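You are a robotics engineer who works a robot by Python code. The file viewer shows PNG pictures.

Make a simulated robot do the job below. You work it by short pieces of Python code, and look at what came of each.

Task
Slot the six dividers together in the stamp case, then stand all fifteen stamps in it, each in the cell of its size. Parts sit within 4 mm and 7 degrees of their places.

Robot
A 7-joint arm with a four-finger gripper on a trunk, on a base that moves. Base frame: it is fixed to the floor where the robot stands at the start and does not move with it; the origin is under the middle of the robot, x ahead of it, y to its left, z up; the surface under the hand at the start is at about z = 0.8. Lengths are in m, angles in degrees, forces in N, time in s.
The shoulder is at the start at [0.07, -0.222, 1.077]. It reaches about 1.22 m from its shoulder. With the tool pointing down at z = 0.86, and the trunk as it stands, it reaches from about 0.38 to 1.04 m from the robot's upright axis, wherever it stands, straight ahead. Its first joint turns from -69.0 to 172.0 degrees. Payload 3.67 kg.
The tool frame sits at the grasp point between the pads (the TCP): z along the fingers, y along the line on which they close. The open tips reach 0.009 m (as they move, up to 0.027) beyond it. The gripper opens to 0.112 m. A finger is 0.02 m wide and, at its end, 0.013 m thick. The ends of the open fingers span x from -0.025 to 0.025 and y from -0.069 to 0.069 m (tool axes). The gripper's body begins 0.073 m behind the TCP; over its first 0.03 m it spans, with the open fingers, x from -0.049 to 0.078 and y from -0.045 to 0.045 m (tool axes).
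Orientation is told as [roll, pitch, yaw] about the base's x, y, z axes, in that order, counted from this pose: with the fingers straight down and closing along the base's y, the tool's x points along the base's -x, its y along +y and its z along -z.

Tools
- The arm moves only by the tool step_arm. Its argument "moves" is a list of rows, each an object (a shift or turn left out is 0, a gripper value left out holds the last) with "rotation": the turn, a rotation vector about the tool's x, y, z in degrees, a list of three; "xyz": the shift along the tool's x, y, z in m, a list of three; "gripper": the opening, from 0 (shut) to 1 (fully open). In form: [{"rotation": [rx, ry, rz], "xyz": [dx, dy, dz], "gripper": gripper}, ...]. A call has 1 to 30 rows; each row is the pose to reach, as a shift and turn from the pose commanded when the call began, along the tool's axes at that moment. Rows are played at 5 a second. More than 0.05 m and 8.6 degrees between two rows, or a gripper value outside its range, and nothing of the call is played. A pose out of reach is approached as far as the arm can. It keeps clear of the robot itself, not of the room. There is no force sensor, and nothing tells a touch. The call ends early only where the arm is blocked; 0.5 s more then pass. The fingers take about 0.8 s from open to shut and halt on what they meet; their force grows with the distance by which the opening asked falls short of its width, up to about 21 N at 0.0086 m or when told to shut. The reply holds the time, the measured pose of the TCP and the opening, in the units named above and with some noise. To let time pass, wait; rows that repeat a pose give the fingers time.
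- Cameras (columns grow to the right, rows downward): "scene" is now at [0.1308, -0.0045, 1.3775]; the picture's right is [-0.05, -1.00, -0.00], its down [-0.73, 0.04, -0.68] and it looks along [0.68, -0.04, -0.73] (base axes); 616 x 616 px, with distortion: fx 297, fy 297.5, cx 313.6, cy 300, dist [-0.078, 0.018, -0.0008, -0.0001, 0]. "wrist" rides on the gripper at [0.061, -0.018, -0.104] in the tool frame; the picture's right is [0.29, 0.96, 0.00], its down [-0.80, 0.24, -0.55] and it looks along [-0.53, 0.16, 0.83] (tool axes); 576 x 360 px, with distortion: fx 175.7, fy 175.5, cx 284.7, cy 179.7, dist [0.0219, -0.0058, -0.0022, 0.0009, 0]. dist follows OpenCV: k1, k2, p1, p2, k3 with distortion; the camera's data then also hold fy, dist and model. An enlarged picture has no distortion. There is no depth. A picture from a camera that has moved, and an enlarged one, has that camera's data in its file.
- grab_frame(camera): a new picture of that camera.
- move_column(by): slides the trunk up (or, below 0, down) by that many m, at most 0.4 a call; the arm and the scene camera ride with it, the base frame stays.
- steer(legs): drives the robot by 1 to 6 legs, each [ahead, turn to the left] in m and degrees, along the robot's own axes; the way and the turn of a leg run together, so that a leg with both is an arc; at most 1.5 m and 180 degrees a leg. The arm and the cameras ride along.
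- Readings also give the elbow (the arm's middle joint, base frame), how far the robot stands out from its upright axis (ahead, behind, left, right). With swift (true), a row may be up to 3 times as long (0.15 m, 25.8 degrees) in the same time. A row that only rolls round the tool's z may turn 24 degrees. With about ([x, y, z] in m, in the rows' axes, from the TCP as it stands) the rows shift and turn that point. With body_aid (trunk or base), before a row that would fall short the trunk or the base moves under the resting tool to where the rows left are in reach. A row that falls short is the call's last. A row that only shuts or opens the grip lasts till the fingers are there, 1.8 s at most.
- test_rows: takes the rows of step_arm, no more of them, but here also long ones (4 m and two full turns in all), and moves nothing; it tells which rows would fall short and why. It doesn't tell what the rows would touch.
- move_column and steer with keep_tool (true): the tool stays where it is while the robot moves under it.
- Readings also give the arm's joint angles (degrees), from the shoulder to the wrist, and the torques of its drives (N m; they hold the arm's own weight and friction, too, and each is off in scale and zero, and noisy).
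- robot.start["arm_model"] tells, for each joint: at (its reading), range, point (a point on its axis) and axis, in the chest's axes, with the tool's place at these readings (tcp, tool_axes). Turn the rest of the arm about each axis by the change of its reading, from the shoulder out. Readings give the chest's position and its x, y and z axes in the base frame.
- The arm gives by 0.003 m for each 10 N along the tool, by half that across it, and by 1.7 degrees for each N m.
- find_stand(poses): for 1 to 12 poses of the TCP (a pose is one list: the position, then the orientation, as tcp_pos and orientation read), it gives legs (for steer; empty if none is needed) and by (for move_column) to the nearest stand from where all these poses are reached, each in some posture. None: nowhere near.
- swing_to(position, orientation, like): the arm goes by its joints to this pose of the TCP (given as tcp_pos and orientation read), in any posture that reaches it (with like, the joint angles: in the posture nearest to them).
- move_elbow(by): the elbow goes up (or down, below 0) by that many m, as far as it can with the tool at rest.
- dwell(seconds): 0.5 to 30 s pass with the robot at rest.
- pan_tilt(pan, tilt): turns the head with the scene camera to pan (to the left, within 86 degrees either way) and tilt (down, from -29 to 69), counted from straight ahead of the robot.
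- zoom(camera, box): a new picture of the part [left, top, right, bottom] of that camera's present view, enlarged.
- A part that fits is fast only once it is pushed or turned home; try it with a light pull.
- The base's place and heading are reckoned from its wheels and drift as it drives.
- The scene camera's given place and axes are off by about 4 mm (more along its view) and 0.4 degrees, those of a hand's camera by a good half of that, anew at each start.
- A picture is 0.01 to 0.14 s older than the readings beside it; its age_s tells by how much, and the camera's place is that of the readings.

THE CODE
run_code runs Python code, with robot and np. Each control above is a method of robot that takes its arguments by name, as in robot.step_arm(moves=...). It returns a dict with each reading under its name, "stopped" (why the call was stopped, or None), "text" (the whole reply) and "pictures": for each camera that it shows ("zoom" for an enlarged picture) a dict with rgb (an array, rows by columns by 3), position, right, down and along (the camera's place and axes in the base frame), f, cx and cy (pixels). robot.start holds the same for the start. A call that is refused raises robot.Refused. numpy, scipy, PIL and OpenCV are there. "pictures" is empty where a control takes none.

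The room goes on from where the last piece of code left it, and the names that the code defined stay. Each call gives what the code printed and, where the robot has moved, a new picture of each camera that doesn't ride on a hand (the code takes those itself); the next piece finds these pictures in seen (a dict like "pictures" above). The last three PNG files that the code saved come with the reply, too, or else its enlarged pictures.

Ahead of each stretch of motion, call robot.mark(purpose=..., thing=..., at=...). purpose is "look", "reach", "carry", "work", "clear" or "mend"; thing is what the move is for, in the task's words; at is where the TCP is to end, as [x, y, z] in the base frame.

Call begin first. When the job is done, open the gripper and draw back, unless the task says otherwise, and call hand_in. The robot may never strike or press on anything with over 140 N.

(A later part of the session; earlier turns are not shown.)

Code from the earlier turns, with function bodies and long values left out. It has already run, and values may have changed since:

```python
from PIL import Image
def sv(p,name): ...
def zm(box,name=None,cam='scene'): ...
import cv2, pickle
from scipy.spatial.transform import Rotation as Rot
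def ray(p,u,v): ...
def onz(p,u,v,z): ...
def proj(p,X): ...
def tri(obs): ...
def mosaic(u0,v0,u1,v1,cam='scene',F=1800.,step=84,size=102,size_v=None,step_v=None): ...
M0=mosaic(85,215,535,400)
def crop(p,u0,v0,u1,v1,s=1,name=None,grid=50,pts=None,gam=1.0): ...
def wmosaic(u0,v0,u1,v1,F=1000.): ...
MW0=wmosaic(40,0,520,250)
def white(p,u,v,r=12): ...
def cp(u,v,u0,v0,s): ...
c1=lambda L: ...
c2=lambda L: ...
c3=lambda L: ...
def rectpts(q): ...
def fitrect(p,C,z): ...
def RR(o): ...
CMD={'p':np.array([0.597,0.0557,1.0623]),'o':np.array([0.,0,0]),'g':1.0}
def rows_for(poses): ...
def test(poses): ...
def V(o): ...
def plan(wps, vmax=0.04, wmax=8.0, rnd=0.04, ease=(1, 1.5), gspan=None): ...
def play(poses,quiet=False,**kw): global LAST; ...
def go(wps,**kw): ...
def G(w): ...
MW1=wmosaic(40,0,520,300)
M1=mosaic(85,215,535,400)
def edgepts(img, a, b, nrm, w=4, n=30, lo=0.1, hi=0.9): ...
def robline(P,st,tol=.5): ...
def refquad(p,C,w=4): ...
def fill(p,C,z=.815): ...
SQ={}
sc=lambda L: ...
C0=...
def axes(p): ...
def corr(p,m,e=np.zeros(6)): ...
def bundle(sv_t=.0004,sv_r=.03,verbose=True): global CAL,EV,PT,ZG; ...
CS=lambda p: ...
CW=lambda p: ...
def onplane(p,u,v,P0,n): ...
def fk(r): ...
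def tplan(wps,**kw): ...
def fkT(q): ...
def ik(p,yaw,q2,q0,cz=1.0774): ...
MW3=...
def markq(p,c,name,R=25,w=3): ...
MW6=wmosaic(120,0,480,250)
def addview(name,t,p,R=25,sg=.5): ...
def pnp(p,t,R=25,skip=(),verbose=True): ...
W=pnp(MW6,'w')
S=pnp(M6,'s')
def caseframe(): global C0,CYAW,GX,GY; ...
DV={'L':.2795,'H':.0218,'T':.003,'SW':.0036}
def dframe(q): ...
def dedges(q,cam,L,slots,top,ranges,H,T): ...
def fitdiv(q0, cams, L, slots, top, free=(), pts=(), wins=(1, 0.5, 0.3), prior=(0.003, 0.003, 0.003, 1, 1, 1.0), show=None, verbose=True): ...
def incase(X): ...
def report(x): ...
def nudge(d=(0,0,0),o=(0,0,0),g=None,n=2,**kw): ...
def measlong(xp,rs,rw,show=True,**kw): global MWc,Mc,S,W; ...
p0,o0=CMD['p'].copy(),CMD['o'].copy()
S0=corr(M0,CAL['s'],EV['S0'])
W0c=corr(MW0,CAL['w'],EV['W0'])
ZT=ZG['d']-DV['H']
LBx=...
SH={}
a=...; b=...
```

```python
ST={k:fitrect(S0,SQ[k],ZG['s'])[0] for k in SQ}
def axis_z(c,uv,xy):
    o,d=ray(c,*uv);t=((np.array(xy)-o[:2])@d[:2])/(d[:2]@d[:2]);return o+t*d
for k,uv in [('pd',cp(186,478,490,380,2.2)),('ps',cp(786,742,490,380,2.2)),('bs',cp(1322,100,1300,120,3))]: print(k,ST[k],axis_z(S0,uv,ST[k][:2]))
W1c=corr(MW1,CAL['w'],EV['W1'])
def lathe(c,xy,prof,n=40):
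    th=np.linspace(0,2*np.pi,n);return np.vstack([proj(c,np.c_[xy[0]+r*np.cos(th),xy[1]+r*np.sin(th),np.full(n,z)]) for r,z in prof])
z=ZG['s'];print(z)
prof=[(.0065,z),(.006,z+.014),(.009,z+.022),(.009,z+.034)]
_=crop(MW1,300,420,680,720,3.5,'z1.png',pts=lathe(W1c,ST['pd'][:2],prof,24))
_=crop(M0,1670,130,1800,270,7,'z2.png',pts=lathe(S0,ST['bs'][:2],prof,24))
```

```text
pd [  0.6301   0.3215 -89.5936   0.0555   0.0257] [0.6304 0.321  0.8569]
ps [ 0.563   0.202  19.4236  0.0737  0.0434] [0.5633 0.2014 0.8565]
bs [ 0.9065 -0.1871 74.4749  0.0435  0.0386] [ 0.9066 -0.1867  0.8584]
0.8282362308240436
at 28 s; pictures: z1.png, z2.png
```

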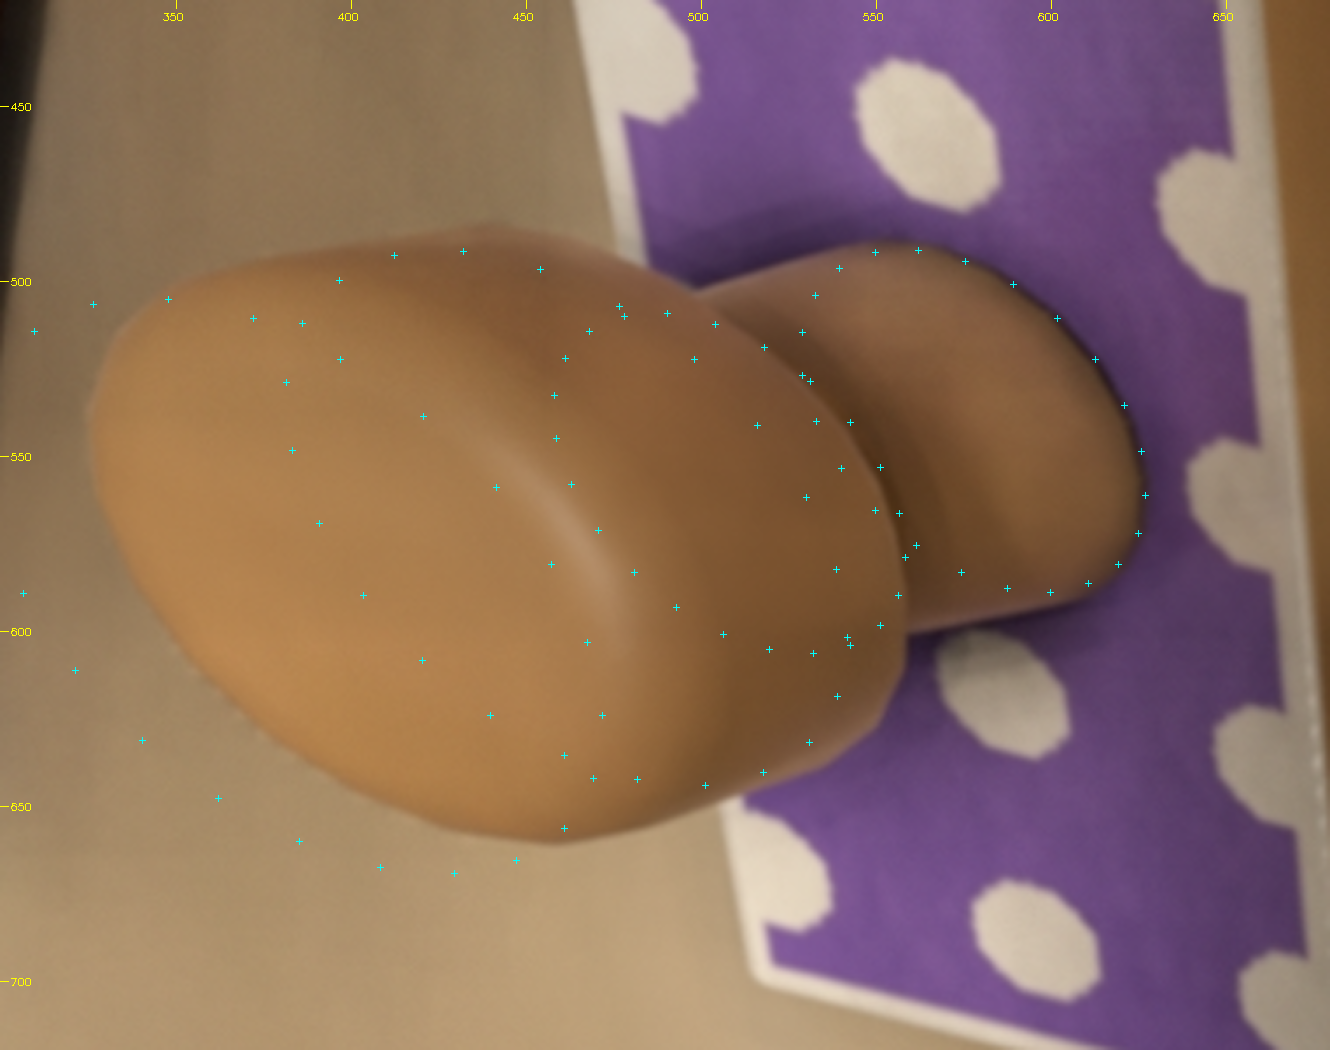

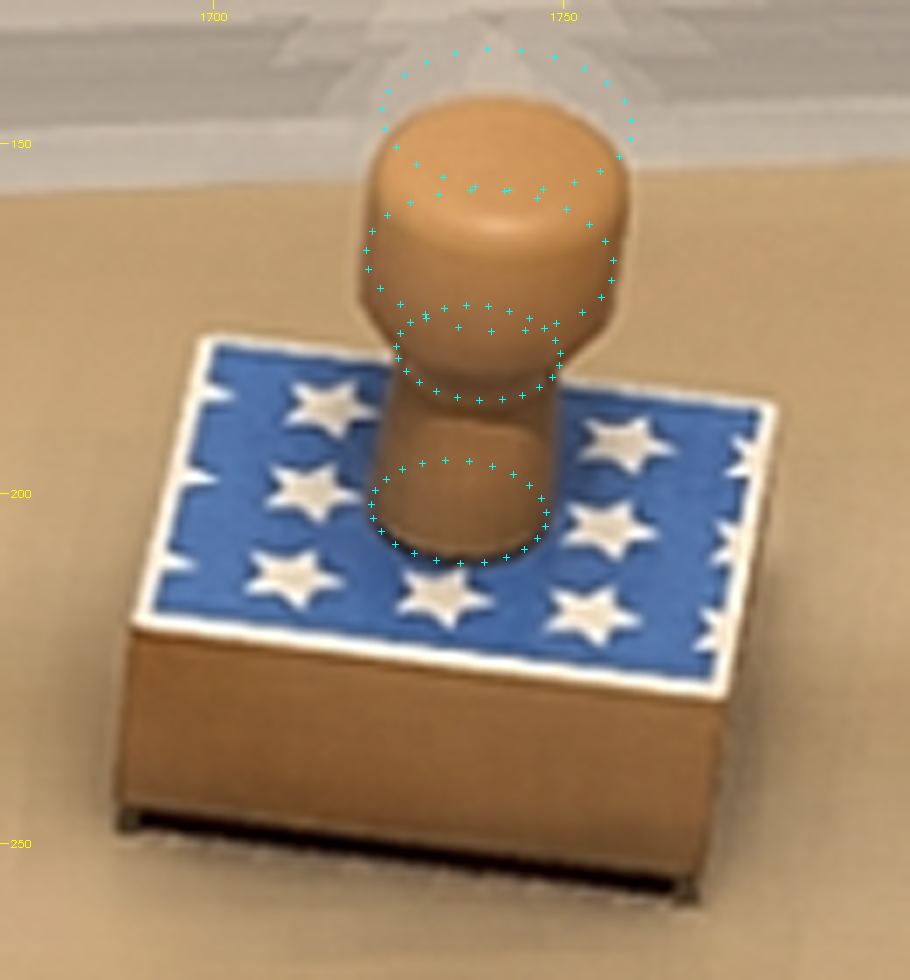

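```python
p0,o0=CMD['p'].copy(),CMD['o'].copy()
robot.mark(purpose='clear',thing='near long divider',at=[.505,-.026,.9])
play([(p0+[0,-.0008,-.0018],o0,0),(p0+[0,-.0008,-.0018],o0,G(.014))],quiet=True)
tg=np.array([.8126+.0006,.1747+.0018,.846]);yw=-92.03
robot.mark(purpose='reach',thing='far long divider',at=list(tg))
ps=plan([([.505,-.0264,.905],-90,G(.016)),([tg[0],tg[1],.91],yw,G(.02)),(tg,yw,G(.02))],rnd=.03)
ps.append((tg,V(yw),0))
t=robot.test_rows(moves=rows_for(ps))['text'];print(len(ps),t)
r=play(ps)
MW7=wmosaic(120,0,480,250)
_=crop(MW7,0,0,3000,2000,.6,'z1.png',gam=.7,grid=100)
M7=mosaic(200,230,400,390);sv(M7,'z2.png')
```

```text
16 every row is in reach
t 32.8 n 16 cmd [0.8132 0.1765 0.846 ] [  0.     0.   -92.03] tcp [0.815, 0.1773, 0.846] [0.0, -0.2, -91.8] w 0.0033 
  q [125.0, -15.5, 27.1, 73.7, -17.4, -52.3, 130.9] tau [48.02, 13.44, 6.94, -16.27, 0.18, 0.24, 0.13] chest [0.0002, 0.0002, 1.0764]
at 33 s; pictures: scene, z1.png, z2.png
```

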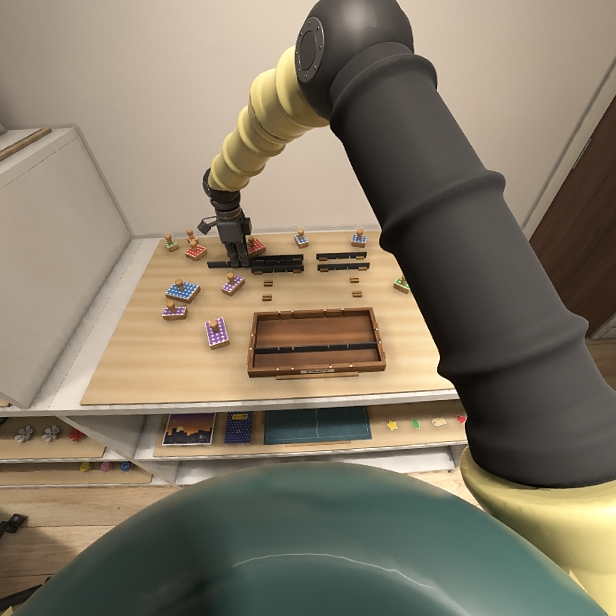

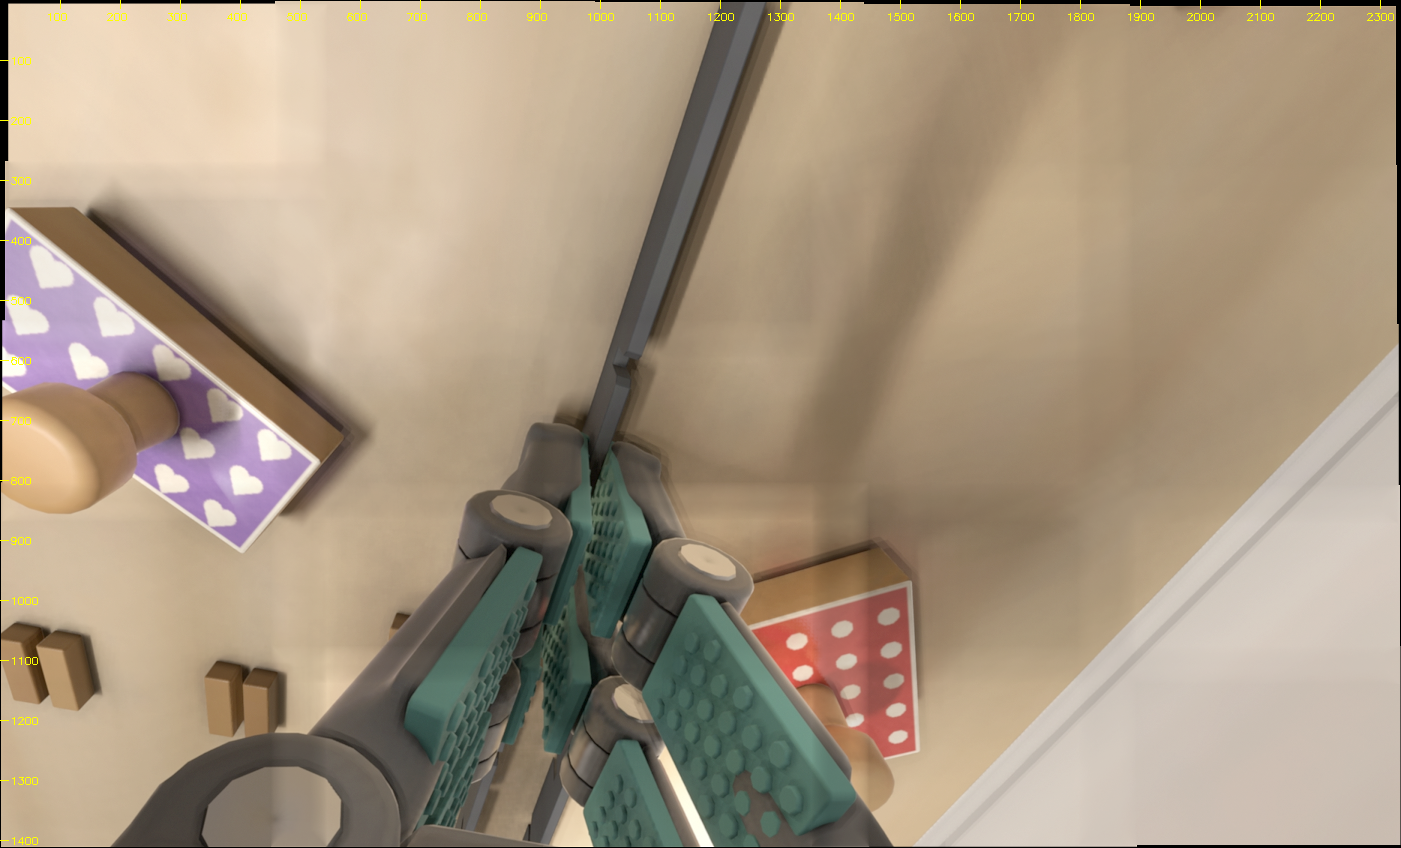

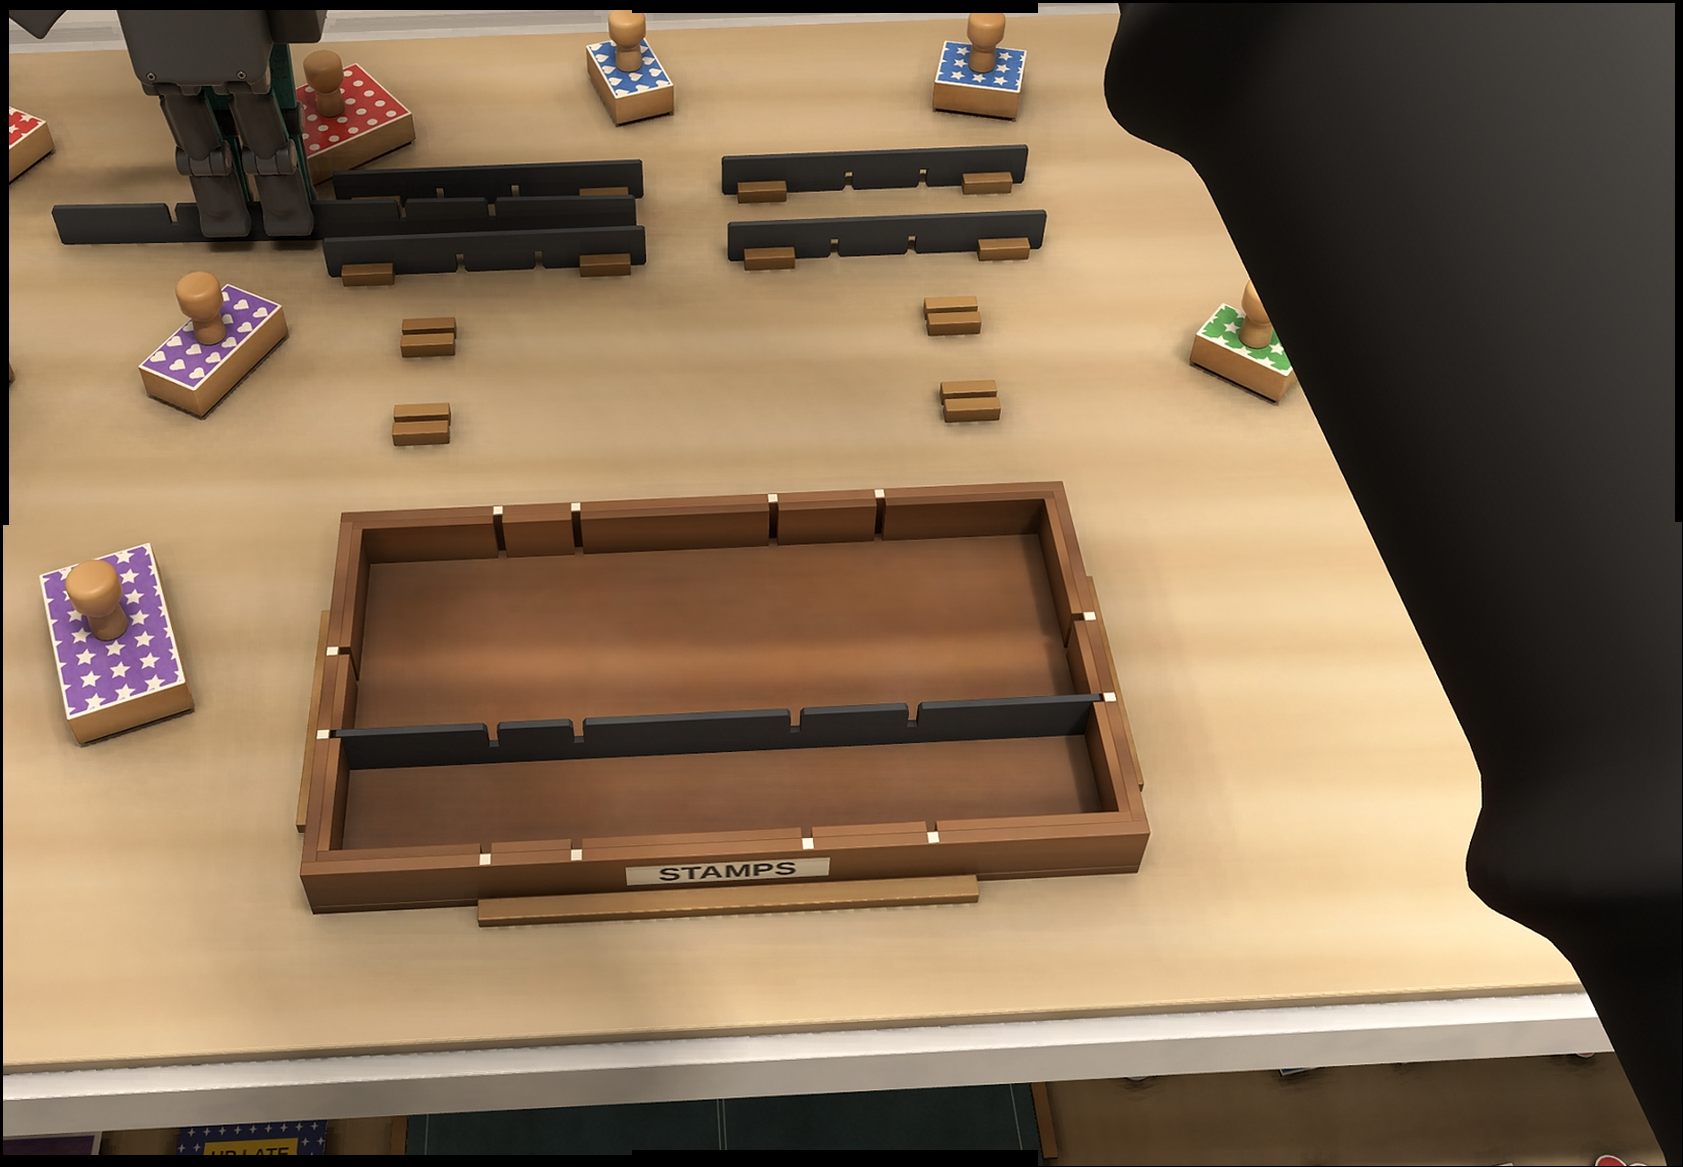

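```python
tg=np.array([.5418,.0138,.8785])
robot.mark(purpose='carry',thing='far long divider',at=list(tg))
ps=plan([([.8132,.1765,.918],-92.03,0),([tg[0],tg[1],.915],-90,0),(tg,-90,0)],rnd=.025,vmax=.03,ease=(2,2))
r=play(ps)
def measlong(xp,rs,rw,show=True,**kw):
    global MWc,Mc,W,S
    MWc=wmosaic(120,0,480,250);Mc=mosaic(235,290,400,390)
    W=pnp(MWc,'w');S=pnp(Mc,'s')
    x=fitdiv(xp[:6],[(S,rs,8,('top','bot','end','slot')),(W,rw,14,('top','bot'))],DV['L'],list(GY),True,show=show,**kw)
    report(x);return x
if r['gripper_width']>.002:
    x=measlong(np.r_[.5419,-.029,.842,90.1,0,0],[(.075,.15),(-.15,.005)],[(.073,.128)]);print(GX*1e3)
```

```text
t 36.8 n 18 cmd [0.5418 0.0138 0.8785] [  0.   0. -90.] tcp [0.5419, 0.0136, 0.8785] [0.1, 0.1, -90.0] w 0.0033 
  q [150.4, -5.6, 27.7, 125.0, -19.7, -27.3, 134.4] tau [29.8, 10.7, 4.51, -10.9, 0.25, 0.32, 0.15] chest [-0.0008, 0.0001, 1.0776]
w ['F1', 'F2', 'N1', 'N2', 'N3', 'N4'] res [0.  0.2 0.  0.2 0.1 0.2] shift [ 0.22 -0.05  0.18] [ 0.026 -0.052 -0.074]
s ['F1', 'F3', 'F4', 'N1', 'N2', 'N3', 'N4', 'L1', 'L2', 'R1', 'R2'] res [0.4 0.1 0.3 0.  0.1 0.1 0.3 0.1 0.1 0.3 0.3] shift [ 0.05 -0.01  0.02] [ 0.009 -0.006 -0.035]
fit [ 0.5415 -0.0292  0.8411 90.0812  0.1211  0.2884  0.2795  0.0223  0.0029] 
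 sd [0.     0.     0.0001 0.0256 0.038  0.0344]
[(0, 'top', 21, -0.0), (0, 'top', 15, -0.1), (0, 'top', 12, -0.1), (0, 'top', 22, 0.0), (0, 'bot', 24, -0.0), (0, 'bot', 24, 0.1), (0, 'end', 4, -0.1), (0, 'end', 4, -0.0), (0, 'slot', 4, -0.1), (0, 'slot', 4, -0.1), (0, 'slot', 4, -0.0), (0, 'slot', 3, 0.0), (0, 'slot', 4, 0.2), (0, 'slot', 4, 0.1), (1, 'top', 8, 0.2), (1, 'top', 24, -0.1), (1, 'bot', 25, -0.0)] []
end 1 [ 12.18 139.51   5.55] mm (case frame, z above rim)
end -1 [  12.12 -139.99    4.96] mm (case frame, z above rim)
[ 12.5585 -24.4847]
at 37 s; pictures: scene, z1.png, z2.png
```

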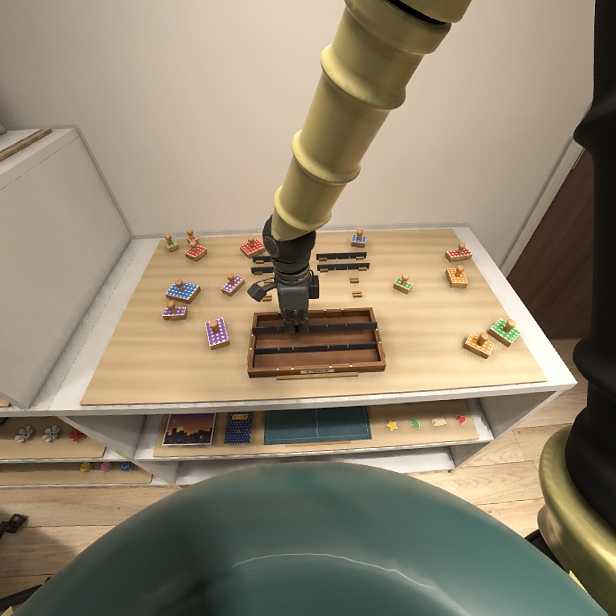

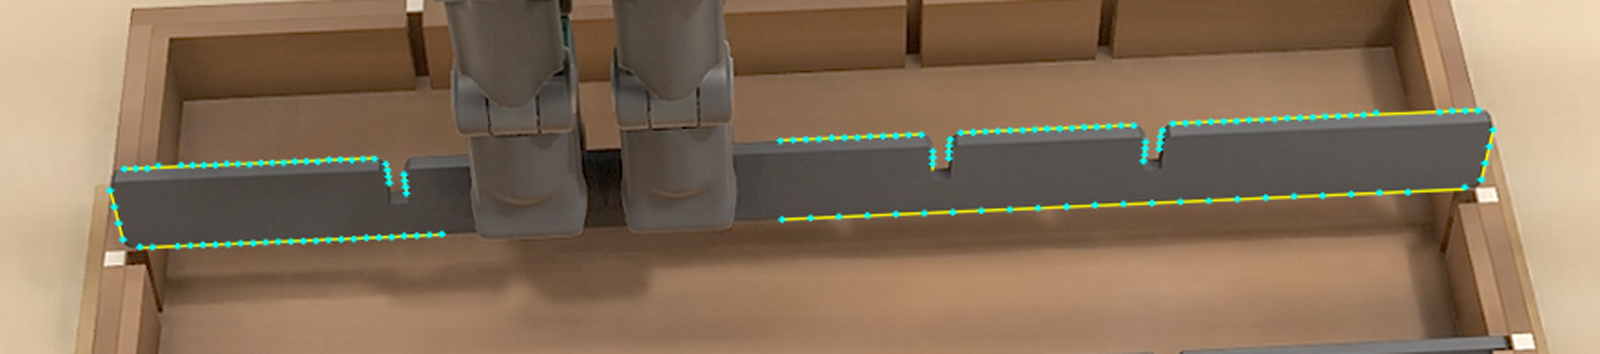

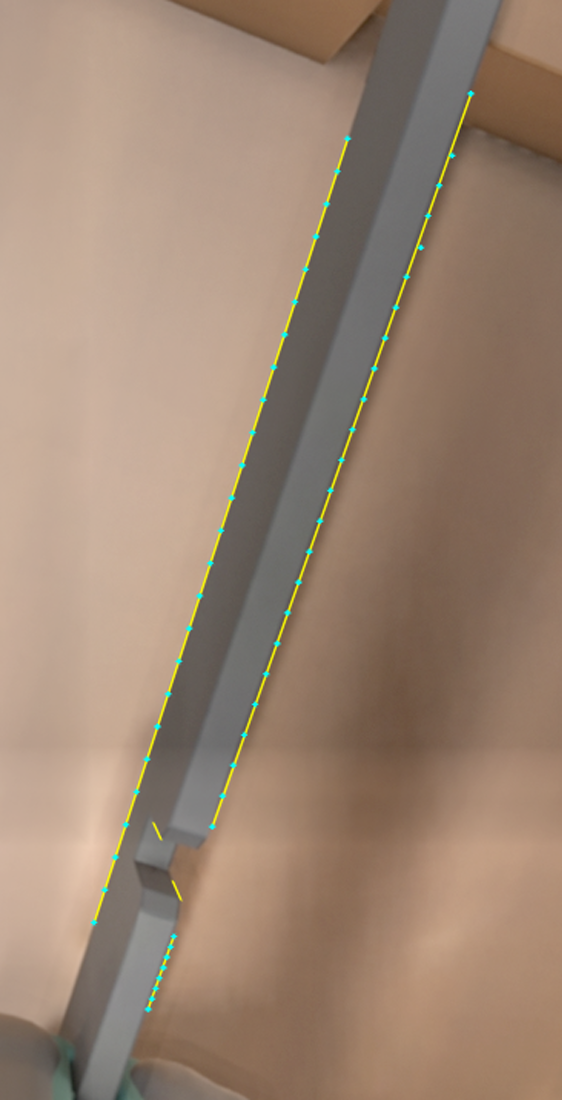

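```python
p0,o0=CMD['p'].copy(),CMD['o'].copy()
robot.mark(purpose='work',thing='far long divider',at=list(p0+[.0005,.00025,-.0285]))
play([(p0+[.0005,.00025,-.003],o0,0),(p0+[.0005,.00025,-.0055],o0,0),(p0+[.0005,.00025,-.008],o0,0)])
x=measlong(np.r_[.5419,-.029,.834,90.1,0,0],[(.075,.13),(-.13,.005)],[(.073,.128)],show=False)
sv(Mc,'z1.png')
```

```text
t 37.7 n 3 cmd [0.5423 0.014  0.8705] [  0.   0. -90.] tcp [0.5433, 0.0145, 0.8714] [0.1, 0.5, -90.1] w 0.0033 
  q [149.7, -5.8, 27.4, 125.1, -19.6, -26.3, 134.3] tau [29.64, 10.73, 4.27, -9.3, -0.07, -0.15, 0.13] chest [-0.0006, -0.0002, 1.0777]
w ['F1', 'F2', 'N1', 'N2', 'N3', 'N4'] res [0.2 0.2 0.1 0.2 0.2 0. ] shift [ 0.17  0.93 -0.86] [-0.107  0.006 -0.115]
s ['F1', 'F3', 'F4', 'N1', 'N2', 'N3', 'N4', 'L1', 'L2', 'R1', 'R2'] res [0.4 0.2 0.4 0.1 0.1 0.1 0.3 0.3 0.2 0.3 0.3] shift [-0.2   0.02  0.14] [ 0.008 -0.004 -0.029]
fit [ 0.5422 -0.028   0.8337 89.9911  0.6788  0.2762  0.2795  0.0223  0.0029] 
 sd [0.0001 0.     0.0001 0.028  0.0416 0.0337]
[(0, 'top', 19, 0.0), (0, 'top', 15, -0.1), (0, 'top', 12, -0.0), (0, 'top', 17, 0.0), (0, 'bot', 24, 0.0), (0, 'bot', 24, -0.2), (0, 'slot', 4, -0.3), (0, 'slot', 4, 0.1), (0, 'slot', 4, -0.0), (0, 'slot', 3, -0.0), (0, 'slot', 4, 0.1), (0, 'slot', 4, 0.1), (1, 'top', 8, 0.1), (1, 'top', 24, -0.0), (1, 'bot', 25, 0.0)] []
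end 1 [ 13.15 140.72  -0.43] mm (case frame, z above rim)
end -1 [  12.65 -138.76   -3.74] mm (case frame, z above rim)
at 38 s; pictures: scene, z1.png
```

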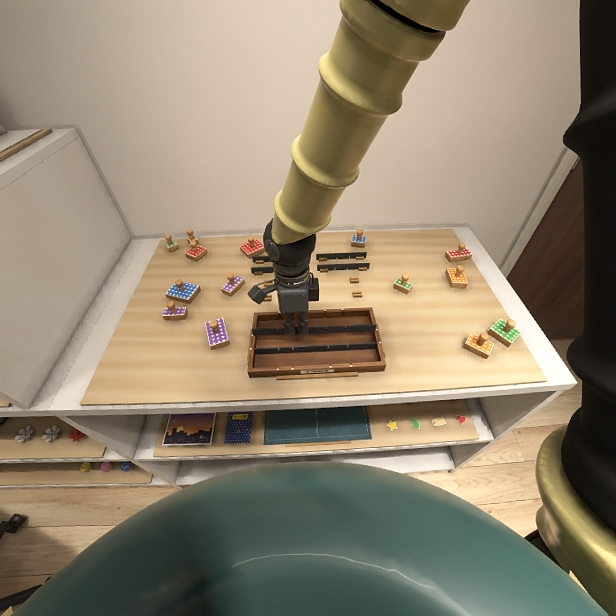

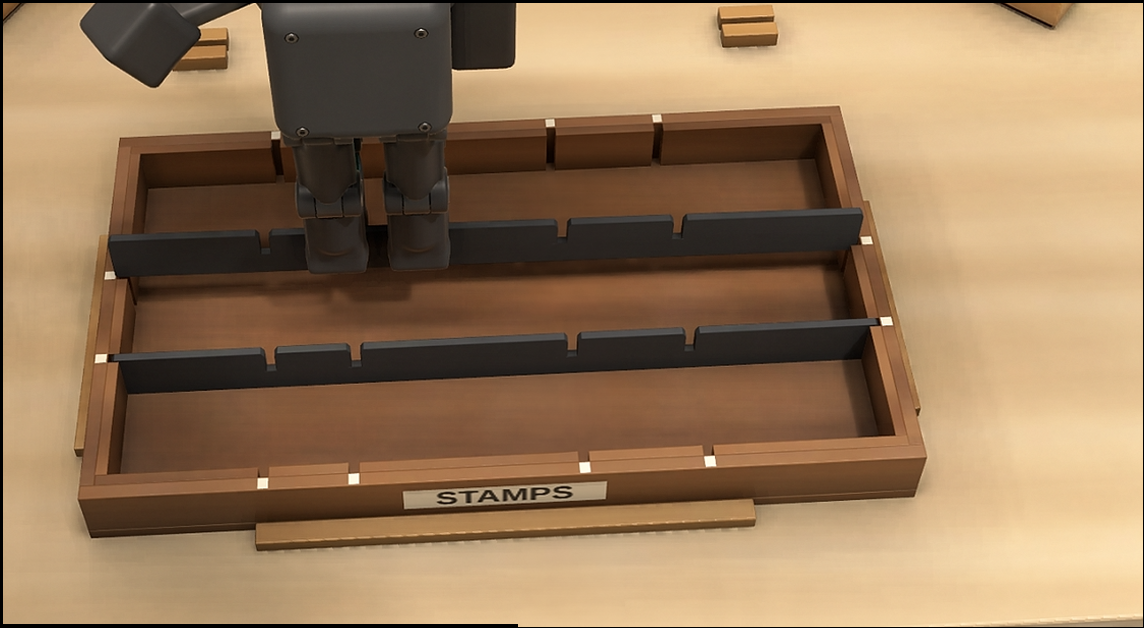

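```python
p0,o0=CMD['p'].copy(),CMD['o'].copy()
play([(p0+[-.0006,-.0002,.0008],o0+[0,0,.1],0),(p0+[-.0011,-.0002,.0006],o0+[0,0,.15],0),(p0+[-.0011,-.0002,-.0005],o0+[0,0,.15],0)])
x=measlong(np.r_[.5419,-.029,.833,90.1,0.3,0],[(.075,.13),(-.13,.005)],[(.073,.128)],show=False)
sv(Mc,'z1.png')
```

```text
t 38.6 n 3 cmd [0.5412 0.0138 0.87  ] [  0.     0.   -89.85] tcp [0.541, 0.0125, 0.8712] [0.4, 0.1, -90.0] w 0.0033 
  q [149.8, -6.2, 27.4, 125.2, -19.6, -26.1, 134.4] tau [28.67, 9.2, 5.35, -8.8, 0.16, -0.2, 0.14] chest [-0.0006, -0.0001, 1.0776]
w ['F1', 'F2', 'N1', 'N2', 'N3', 'N4'] res [0.1 0.1 0.1 0.1 0.2 0. ] shift [ 1.16  0.04 -0.24] [-0.093 -0.005 -0.077]
s ['F1', 'F3', 'F4', 'N1', 'N2', 'N3', 'N4', 'L1', 'L2', 'R1', 'R2'] res [0.5 0.1 0.3 0.1 0.  0.1 0.2 0.2 0.1 0.3 0.3] shift [ 0.29 -0.    0.04] [ 0.009 -0.017 -0.044]
fit [ 0.5415 -0.0284  0.8328 90.0608  0.599  -0.1333  0.2795  0.0223  0.0029] 
 sd [0.0001 0.     0.0001 0.0279 0.0418 0.0332]
[(0, 'top', 19, 0.0), (0, 'top', 15, 0.1), (0, 'top', 12, 0.0), (0, 'top', 17, -0.1), (0, 'bot', 24, 0.1), (0, 'bot', 25, -0.1), (0, 'slot', 4, -0.4), (0, 'slot', 4, -0.1), (0, 'slot', 4, -0.1), (0, 'slot', 3, 0.1), (0, 'slot', 4, 0.1), (0, 'slot', 4, 0.1), (1, 'top', 8, 0.1), (1, 'top', 24, -0.0), (1, 'bot', 25, 0.0)] []
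end 1 [ 12.29 140.32  -1.55] mm (case frame, z above rim)
end -1 [  12.13 -139.17   -4.47] mm (case frame, z above rim)
at 39 s; pictures: scene, z1.png
```

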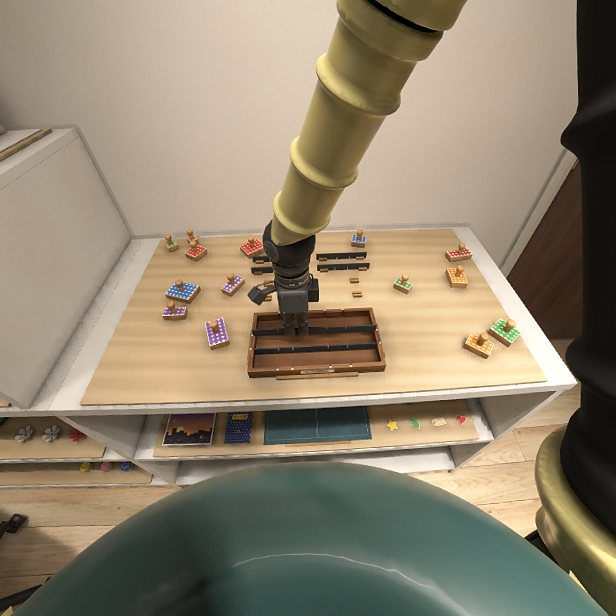

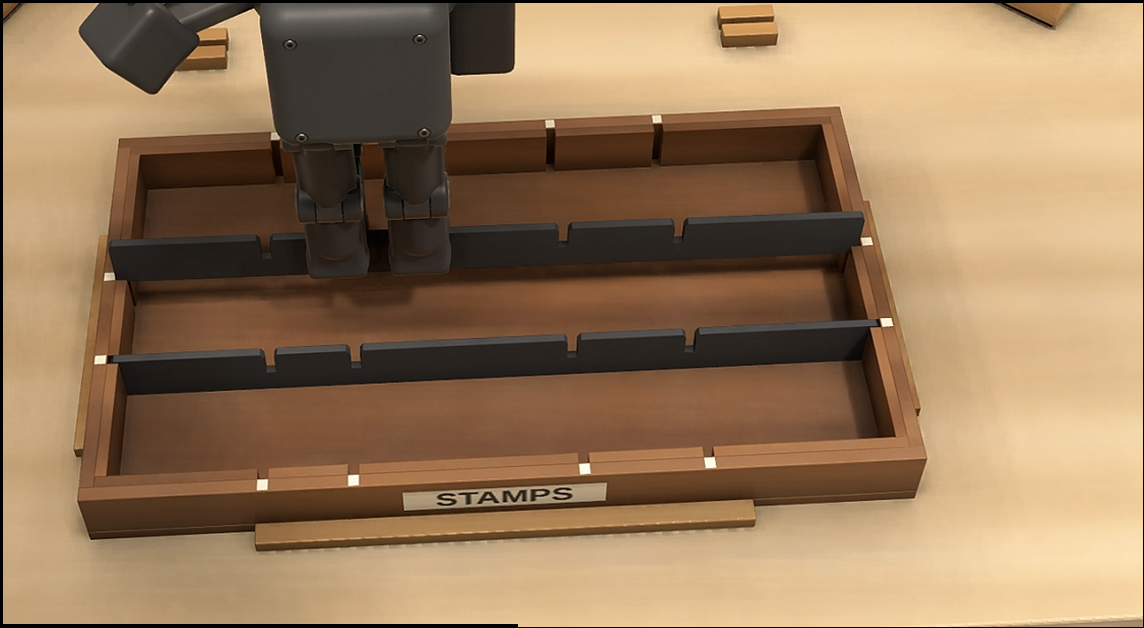

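```python
go([(CMD['p']+[.0003,-.0002,-.0212],CMD['o']+[-.3,0,0],0)],vmax=.007,ease=(.7,1))
x=measlong(np.r_[.5419,-.029,.8138,90.1,0,0],[(.075,.12),(-.12,.005)],[(.073,.115)],show=False)
sv(Mc,'z1.png')
```

```text
t 39.9 n 5 cmd [0.5415 0.0136 0.8488] [ -0.3    0.   -89.85] tcp [0.5423, 0.0135, 0.8511] [-0.4, -0.1, -90.1] w 0.0033 
  q [147.8, -7.4, 26.6, 124.8, -19.3, -24.8, 134.1] tau [27.49, 11.18, 4.16, -8.72, 0.03, 0.56, 0.07] chest [-0.0008, -0.0002, 1.0777]
w ['F1', 'F2', 'N1', 'N2', 'N3'] res [0.1 0.2 0.1 0.1 0. ] shift [-1.22 -0.4   0.07] [-0.01  -0.011 -0.106]
s ['F3', 'F4', 'N1', 'N2', 'N3', 'N4', 'L1', 'L2', 'R1', 'R2'] res [0.1 0.2 0.  0.1 0.1 0.2 0.1 0.1 0.3 0.3] shift [0.12 0.   0.14] [ 0.008 -0.013 -0.023]
fit [ 0.5419 -0.0285  0.813  90.1795  0.2783  2.0306  0.2795  0.0223  0.0029] 
 sd [0.0001 0.     0.0001 0.0475 0.0704 0.0424]
[(0, 'top', 19, -0.0), (0, 'top', 15, -0.4), (0, 'top', 12, -0.5), (0, 'top', 8, -0.3), (0, 'bot', 19, 0.1), (0, 'bot', 25, 0.6), (0, 'slot', 4, -0.5), (0, 'slot', 3, -0.3), (0, 'slot', 4, -0.1), (0, 'slot', 4, -0.0), (0, 'slot', 4, 0.4), (0, 'slot', 4, 0.4), (1, 'top', 8, 0.3), (1, 'top', 25, 0.0), (1, 'bot', 25, -0.2)] []
end 1 [ 12.36 140.14 -22.13] mm (case frame, z above rim)
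end -1 [  12.78 -139.36  -23.49] mm (case frame, z above rim)
at 40 s; pictures: scene, z1.png
```

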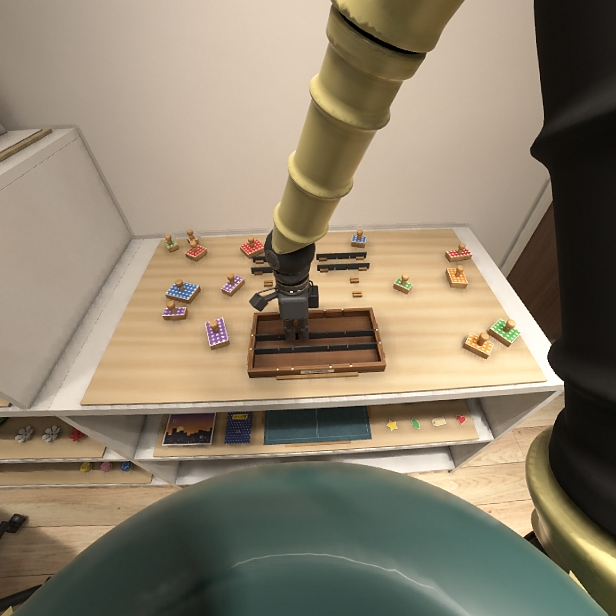

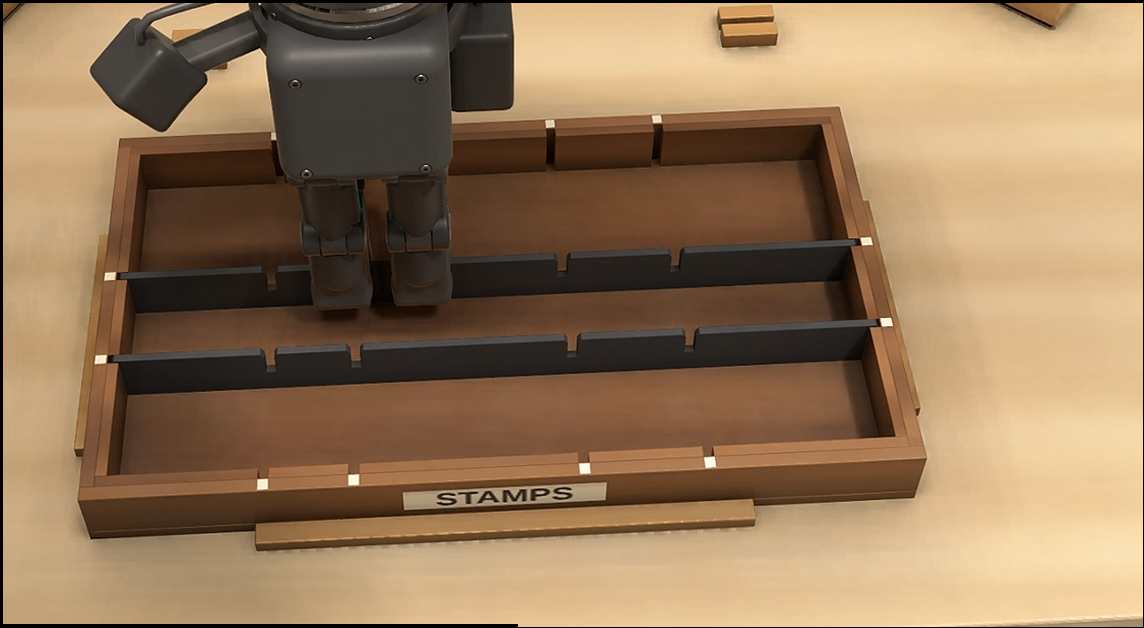

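```python
S7=pnp(M7,'s')
x7=fitdiv(LBx[:6],[(S7,[(.085,.15)],5,('top','bot','end','slot'))],DV['L'],list(GY),True,prior=(.003,.003,.0001,.3,.05,.1))
x0_=fitdiv(LBx[:6],[(S0,[(.085,.15)],5,('top','bot','end','slot'))],DV['L'],list(GY),True,prior=(.003,.003,.0001,.3,.05,.1))
f=lambda x:dframe(x)[0]+dframe(x)[1]@[.11,0,0]
print(f(x7)-f(x0_))
# the pads' middle in the wrist camera's frame
W1c=corr(MW1,CAL['w'],EV['W1'])
X,e=tri([(W1c,*cp(310,108,1180,640,1.8)),(pnp(M1,'s'),*cp(1040,510,330,720,5))]);print(X,e)
P=[onz(W1c,*cp(*q,1180,640,1.8),X[2]) for q in [(622,207),(420,732),(310,108)]];mid=(P[1]+P[2])/2;print(P,mid,np.linalg.norm(P[0]-P[1]))
HC=axes(W1c).T@(mid-W1c['position']);print(HC)
def tipof(c): return np.array(c['position'])+axes(c)@HC
print('W1',tipof(W1c)-[.507,.329,.885]);print('W6',tipof(pnp(MW6,'w'))-[.5055,-.0272,.879]);print('W3',tipof(pnp(MW3,'w'))-[.505,-.0265,.915]);print('now',tipof(W)-CMD['p']);print('W7',tipof(CW(MW7))-[.8132,.1765,.846])
```

```text
s ['F1', 'F2', 'F3', 'F4', 'N1', 'N2', 'N3', 'N4', 'L1', 'L2', 'R1', 'R2'] res [0.2 0.2 0.3 0.2 0.2 0.2 0.1 0.3 0.1 0.2 0.2 0.1] shift [0.15 0.11 0.02] [ 0.012  0.002 -0.045]
fit [ 0.8126  0.1347  0.8079 88.153   0.0246  0.4112  0.2795  0.0223  0.0029] 
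 sd [0.0004 0.0001 0.0001 0.1793 0.0496 0.3227]
[(0, 'top', 17, 0.0), (0, 'bot', 17, -0.1), (0, 'end', 4, 0.0)] []
fit [ 0.8114  0.1347  0.8079 88.013   0.0299 -0.9904  0.2795  0.0223  0.0029] 
 sd [0.0003 0.0001 0.0001 0.1688 0.0492 0.0987]
[(0, 'top', 17, 0.1), (0, 'bot', 17, -0.0), (0, 'end', 4, 0.0)] []
[ 0.001   0.0001 -0.    ]
s ['F1', 'F2', 'F3', 'F4', 'N1', 'N2', 'N3', 'N4', 'L1', 'L2', 'R1', 'R2'] res [0.1 0.1 0.1 0.2 0.2 0.1 0.1 0.1 0.3 0.2 0.1 0.1] shift [-0.01  0.15  0.01] [ 0.002 -0.001  0.003]
[0.5188 0.3015 0.8603] [0.0003649573174225818, 0.00036495731742269583]
[array([0.4951, 0.3023, 0.8603]), array([0.4947, 0.3511, 0.8603]), array([0.5186, 0.3019, 0.8603])] [0.5067 0.3265 0.8603] 0.048788712260289475
[ 0.001  -0.0157  0.1408]
W1 [-0.0003 -0.0025 -0.0247]
w ['F1', 'F2', 'F3', 'N2', 'N3', 'N4'] res [0.2 0.1 0.2 0.1 0.1 0.1] shift [0.37 0.58 0.42] [-0.046  0.02   0.041]
W6 [-0.0002 -0.0005 -0.0236]
w ['F1', 'F2', 'F3', 'N1', 'N2', 'N3', 'N4'] res [0.2 0.3 0.3 0.1 0.2 0.  0.3] shift [-0.53 -0.76  0.45] [ 0.017 -0.068 -0.008]
W3 [-0.0006 -0.0013 -0.0239]
now [ 0.     -0.0002 -0.0217]
W7 [ 0.0004 -0.0007 -0.0231]
at 40 s; pictures: none, as the robot has not moved
```

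```python
def release(w=.013,dz=.0012):
    p0,o0=CMD['p'].copy(),CMD['o'].copy()
    return [(p0+[0,0,dz],o0,G(w))]
def pickshort(k,thing,prev):
    o,R=dframe(SH[k]);tg=o+R@[GX[0],0,0]+[0,.001,0];tg[2]=.846;yw=90. if SH[k][3]>0 else -90.
    robot.mark(purpose='clear',thing=prev,at=list(CMD['p']+[0,0,.05]))
    p0,o0=CMD['p'].copy(),CMD['o'].copy()
    play([(p0,o0,G(.013))],quiet=True)
    robot.mark(purpose='reach',thing=thing,at=list(tg))
    ps=plan([([*p0[:2],.897],o0*[0,0,1],G(.014)),([*tg[:2],.897],yw,G(.02)),(tg,yw,G(.02))],rnd=.02)
    ps.append((tg,V(yw),0));return play(ps)
def carryshort(i,thing):
    p0,o0=CMD['p'].copy(),CMD['o'].copy()
    tg=C0+Rot.from_euler('z',CYAW,degrees=True).apply([GX[0],GY[i],0])+[-.0003,.001,0];tg[2]=.8785
    robot.mark(purpose='carry',thing=thing,at=list(tg))
    return go([([*p0[:2],.908],o0,0),([*tg[:2],.908],CYAW,0),(tg,CYAW,0)],rnd=.02,vmax=.03,ease=(2,2))
_de=dedges
def dedges(q,cam,L,slots,top,ranges,H,T):
    E=_de(q,cam,L,slots,top,ranges,H,T)
    if not top and ranges[0][0]<-L/2:
        h=H-.0021 if cam['position'][2]<1.2 else .0021
        E.append(('cross',[-L/2,-T*.35,h],[-L/2,T*.35,h],[-1.,0,0]))
    return E
LS=.1512
def measshort(i,z,show=True,u0=-.09,x0=None):
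    global MWc,Mc,W,S
    MWc=wmosaic(40,0,520,250);Mc=mosaic(235,290,400,390)
    W=pnp(MWc,'w');S=pnp(Mc,'s')
    c=C0+Rot.from_euler('z',CYAW,degrees=True).apply([0,GY[i],0])
    t=tipof(W)
    x=fitdiv([c[0],t[1]+.0004,z,CYAW,0,0] if x0 is None else x0,[(S,[(u0,-.022)],6,('top','bot','cross')),(W,[(u0,-.022)],16,('top','bot','cross'))],LS,list(GX),False,show=show,prior=(.003,.003,.003,1,.3,.7))
    report(x);print('groove y',GY[i]*1e3,'tip',incase(t)*1e3);return x
r=pickshort('S1','first short divider','far long divider')
if r['gripper_width']>.002:
    MW8=wmosaic(120,0,480,250);_=crop(MW8,0,0,3000,2000,.5,'z1.png',gam=.7,grid=100)
```

```text
t 43.9 n 14 cmd [0.8348 0.0552 0.846 ] [  0.   0. -90.] tcp [0.836, 0.0557, 0.8455] [0.0, -0.2, -90.1] w 0.0032 
  q [126.1, -6.8, 23.9, 79.7, -20.4, -49.7, 123.4] tau [49.78, 9.49, 6.69, -17.2, -0.02, 0.64, 0.08] chest [-0.0007, -0.0001, 1.0771]
at 44 s; pictures: scene, z1.png
```

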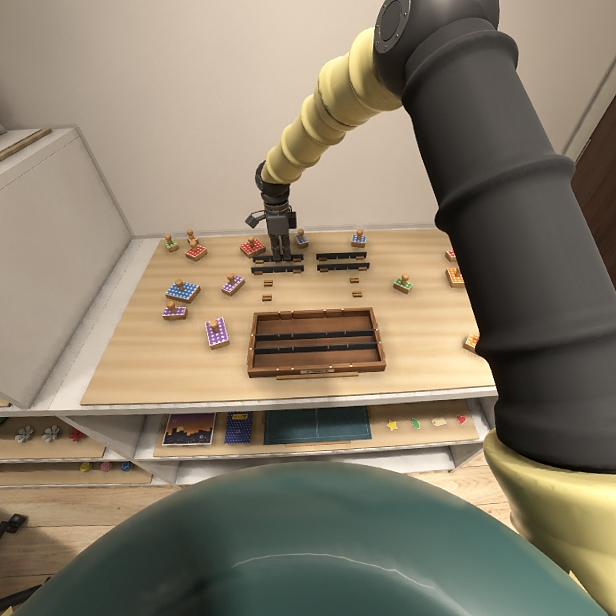

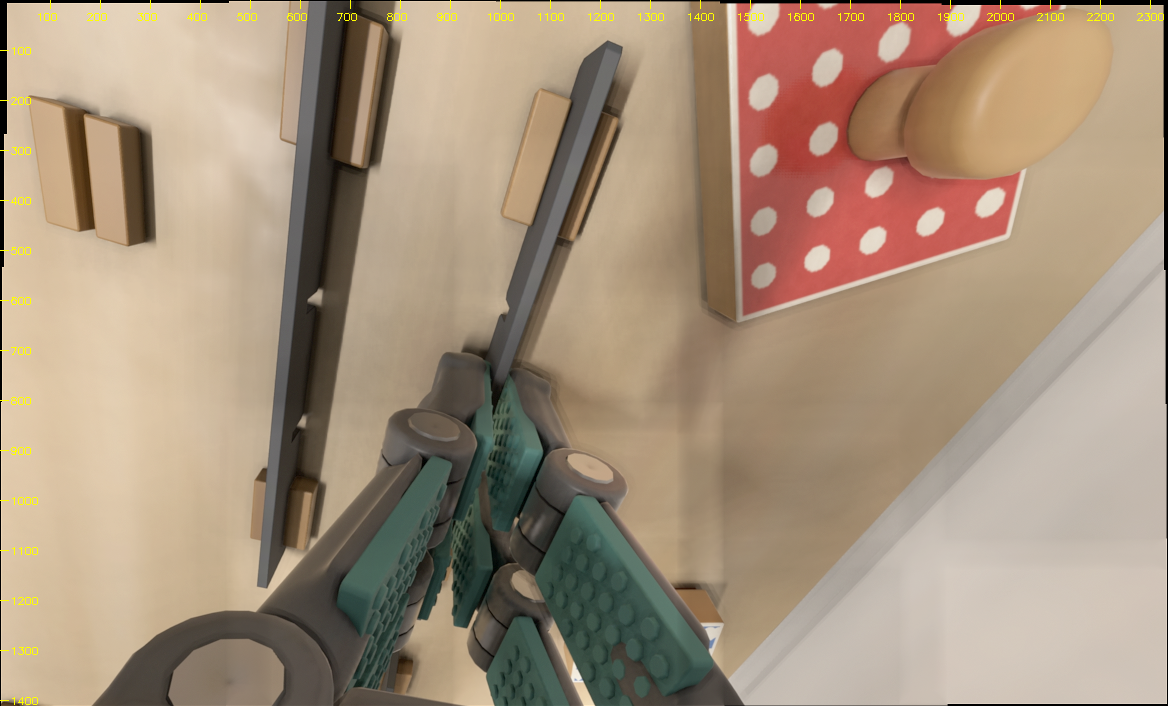

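```python
r=carryshort(0,'first short divider')
if r['gripper_width']>.002:
    x=measshort(0,.8415)
    Image.fromarray(cv2.resize(MWc['rgb'],None,fx=.5,fy=.5,interpolation=cv2.INTER_AREA)).save('z3.png')
```

```text
t 47.8 n 18 cmd [0.5414 0.0547 0.8785] [0.     0.     0.0937] tcp [0.5422, 0.0551, 0.8792] [0.0, 0.0, 0.1] w 0.0032 
  q [139.7, 5.7, 41.6, 122.4, -49.9, -39.3, 74.2] tau [35.55, 6.78, 10.39, -9.86, -0.03, 0.25, 0.02] chest [-0.0006, -0.0001, 1.0774]
w ['F3', 'F4', 'L1', 'L2'] res [0.1 0.1 0.  0. ] shift [-0.07 -1.14  0.09] [-0.004  0.    -0.042]
s ['F2', 'F3', 'F4', 'N1', 'N2', 'N3', 'N4', 'L1', 'L2', 'R1', 'R2'] res [0.2 0.1 0.2 0.1 0.1 0.1 0.3 0.1 0.1 0.2 0.2] shift [ 0.29 -0.05  0.02] [ 0.007 -0.01  -0.036]
fit [ 0.529   0.0527  0.8422  0.0457 -0.0236 -0.1375  0.1512  0.0223  0.0029] 
 sd [0.0001 0.0001 0.0003 0.0578 0.2907 0.0394]
[(0, 'top', 7, -1.2), (0, 'bot', 15, 0.1), (0, 'cross', 4, 0.0), (1, 'top', 21, 0.0), (1, 'bot', 22, -0.0), (1, 'cross', 4, -0.0)] []
end 1 [75.42 81.55  6.4 ] mm (case frame, z above rim)
end -1 [-75.78  81.68   6.46] mm (case frame, z above rim)
groove y 82.67873633793154 tip [11.3953 81.4502 19.226 ]
at 48 s; pictures: scene, z1.png, z2.png, z3.png
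```

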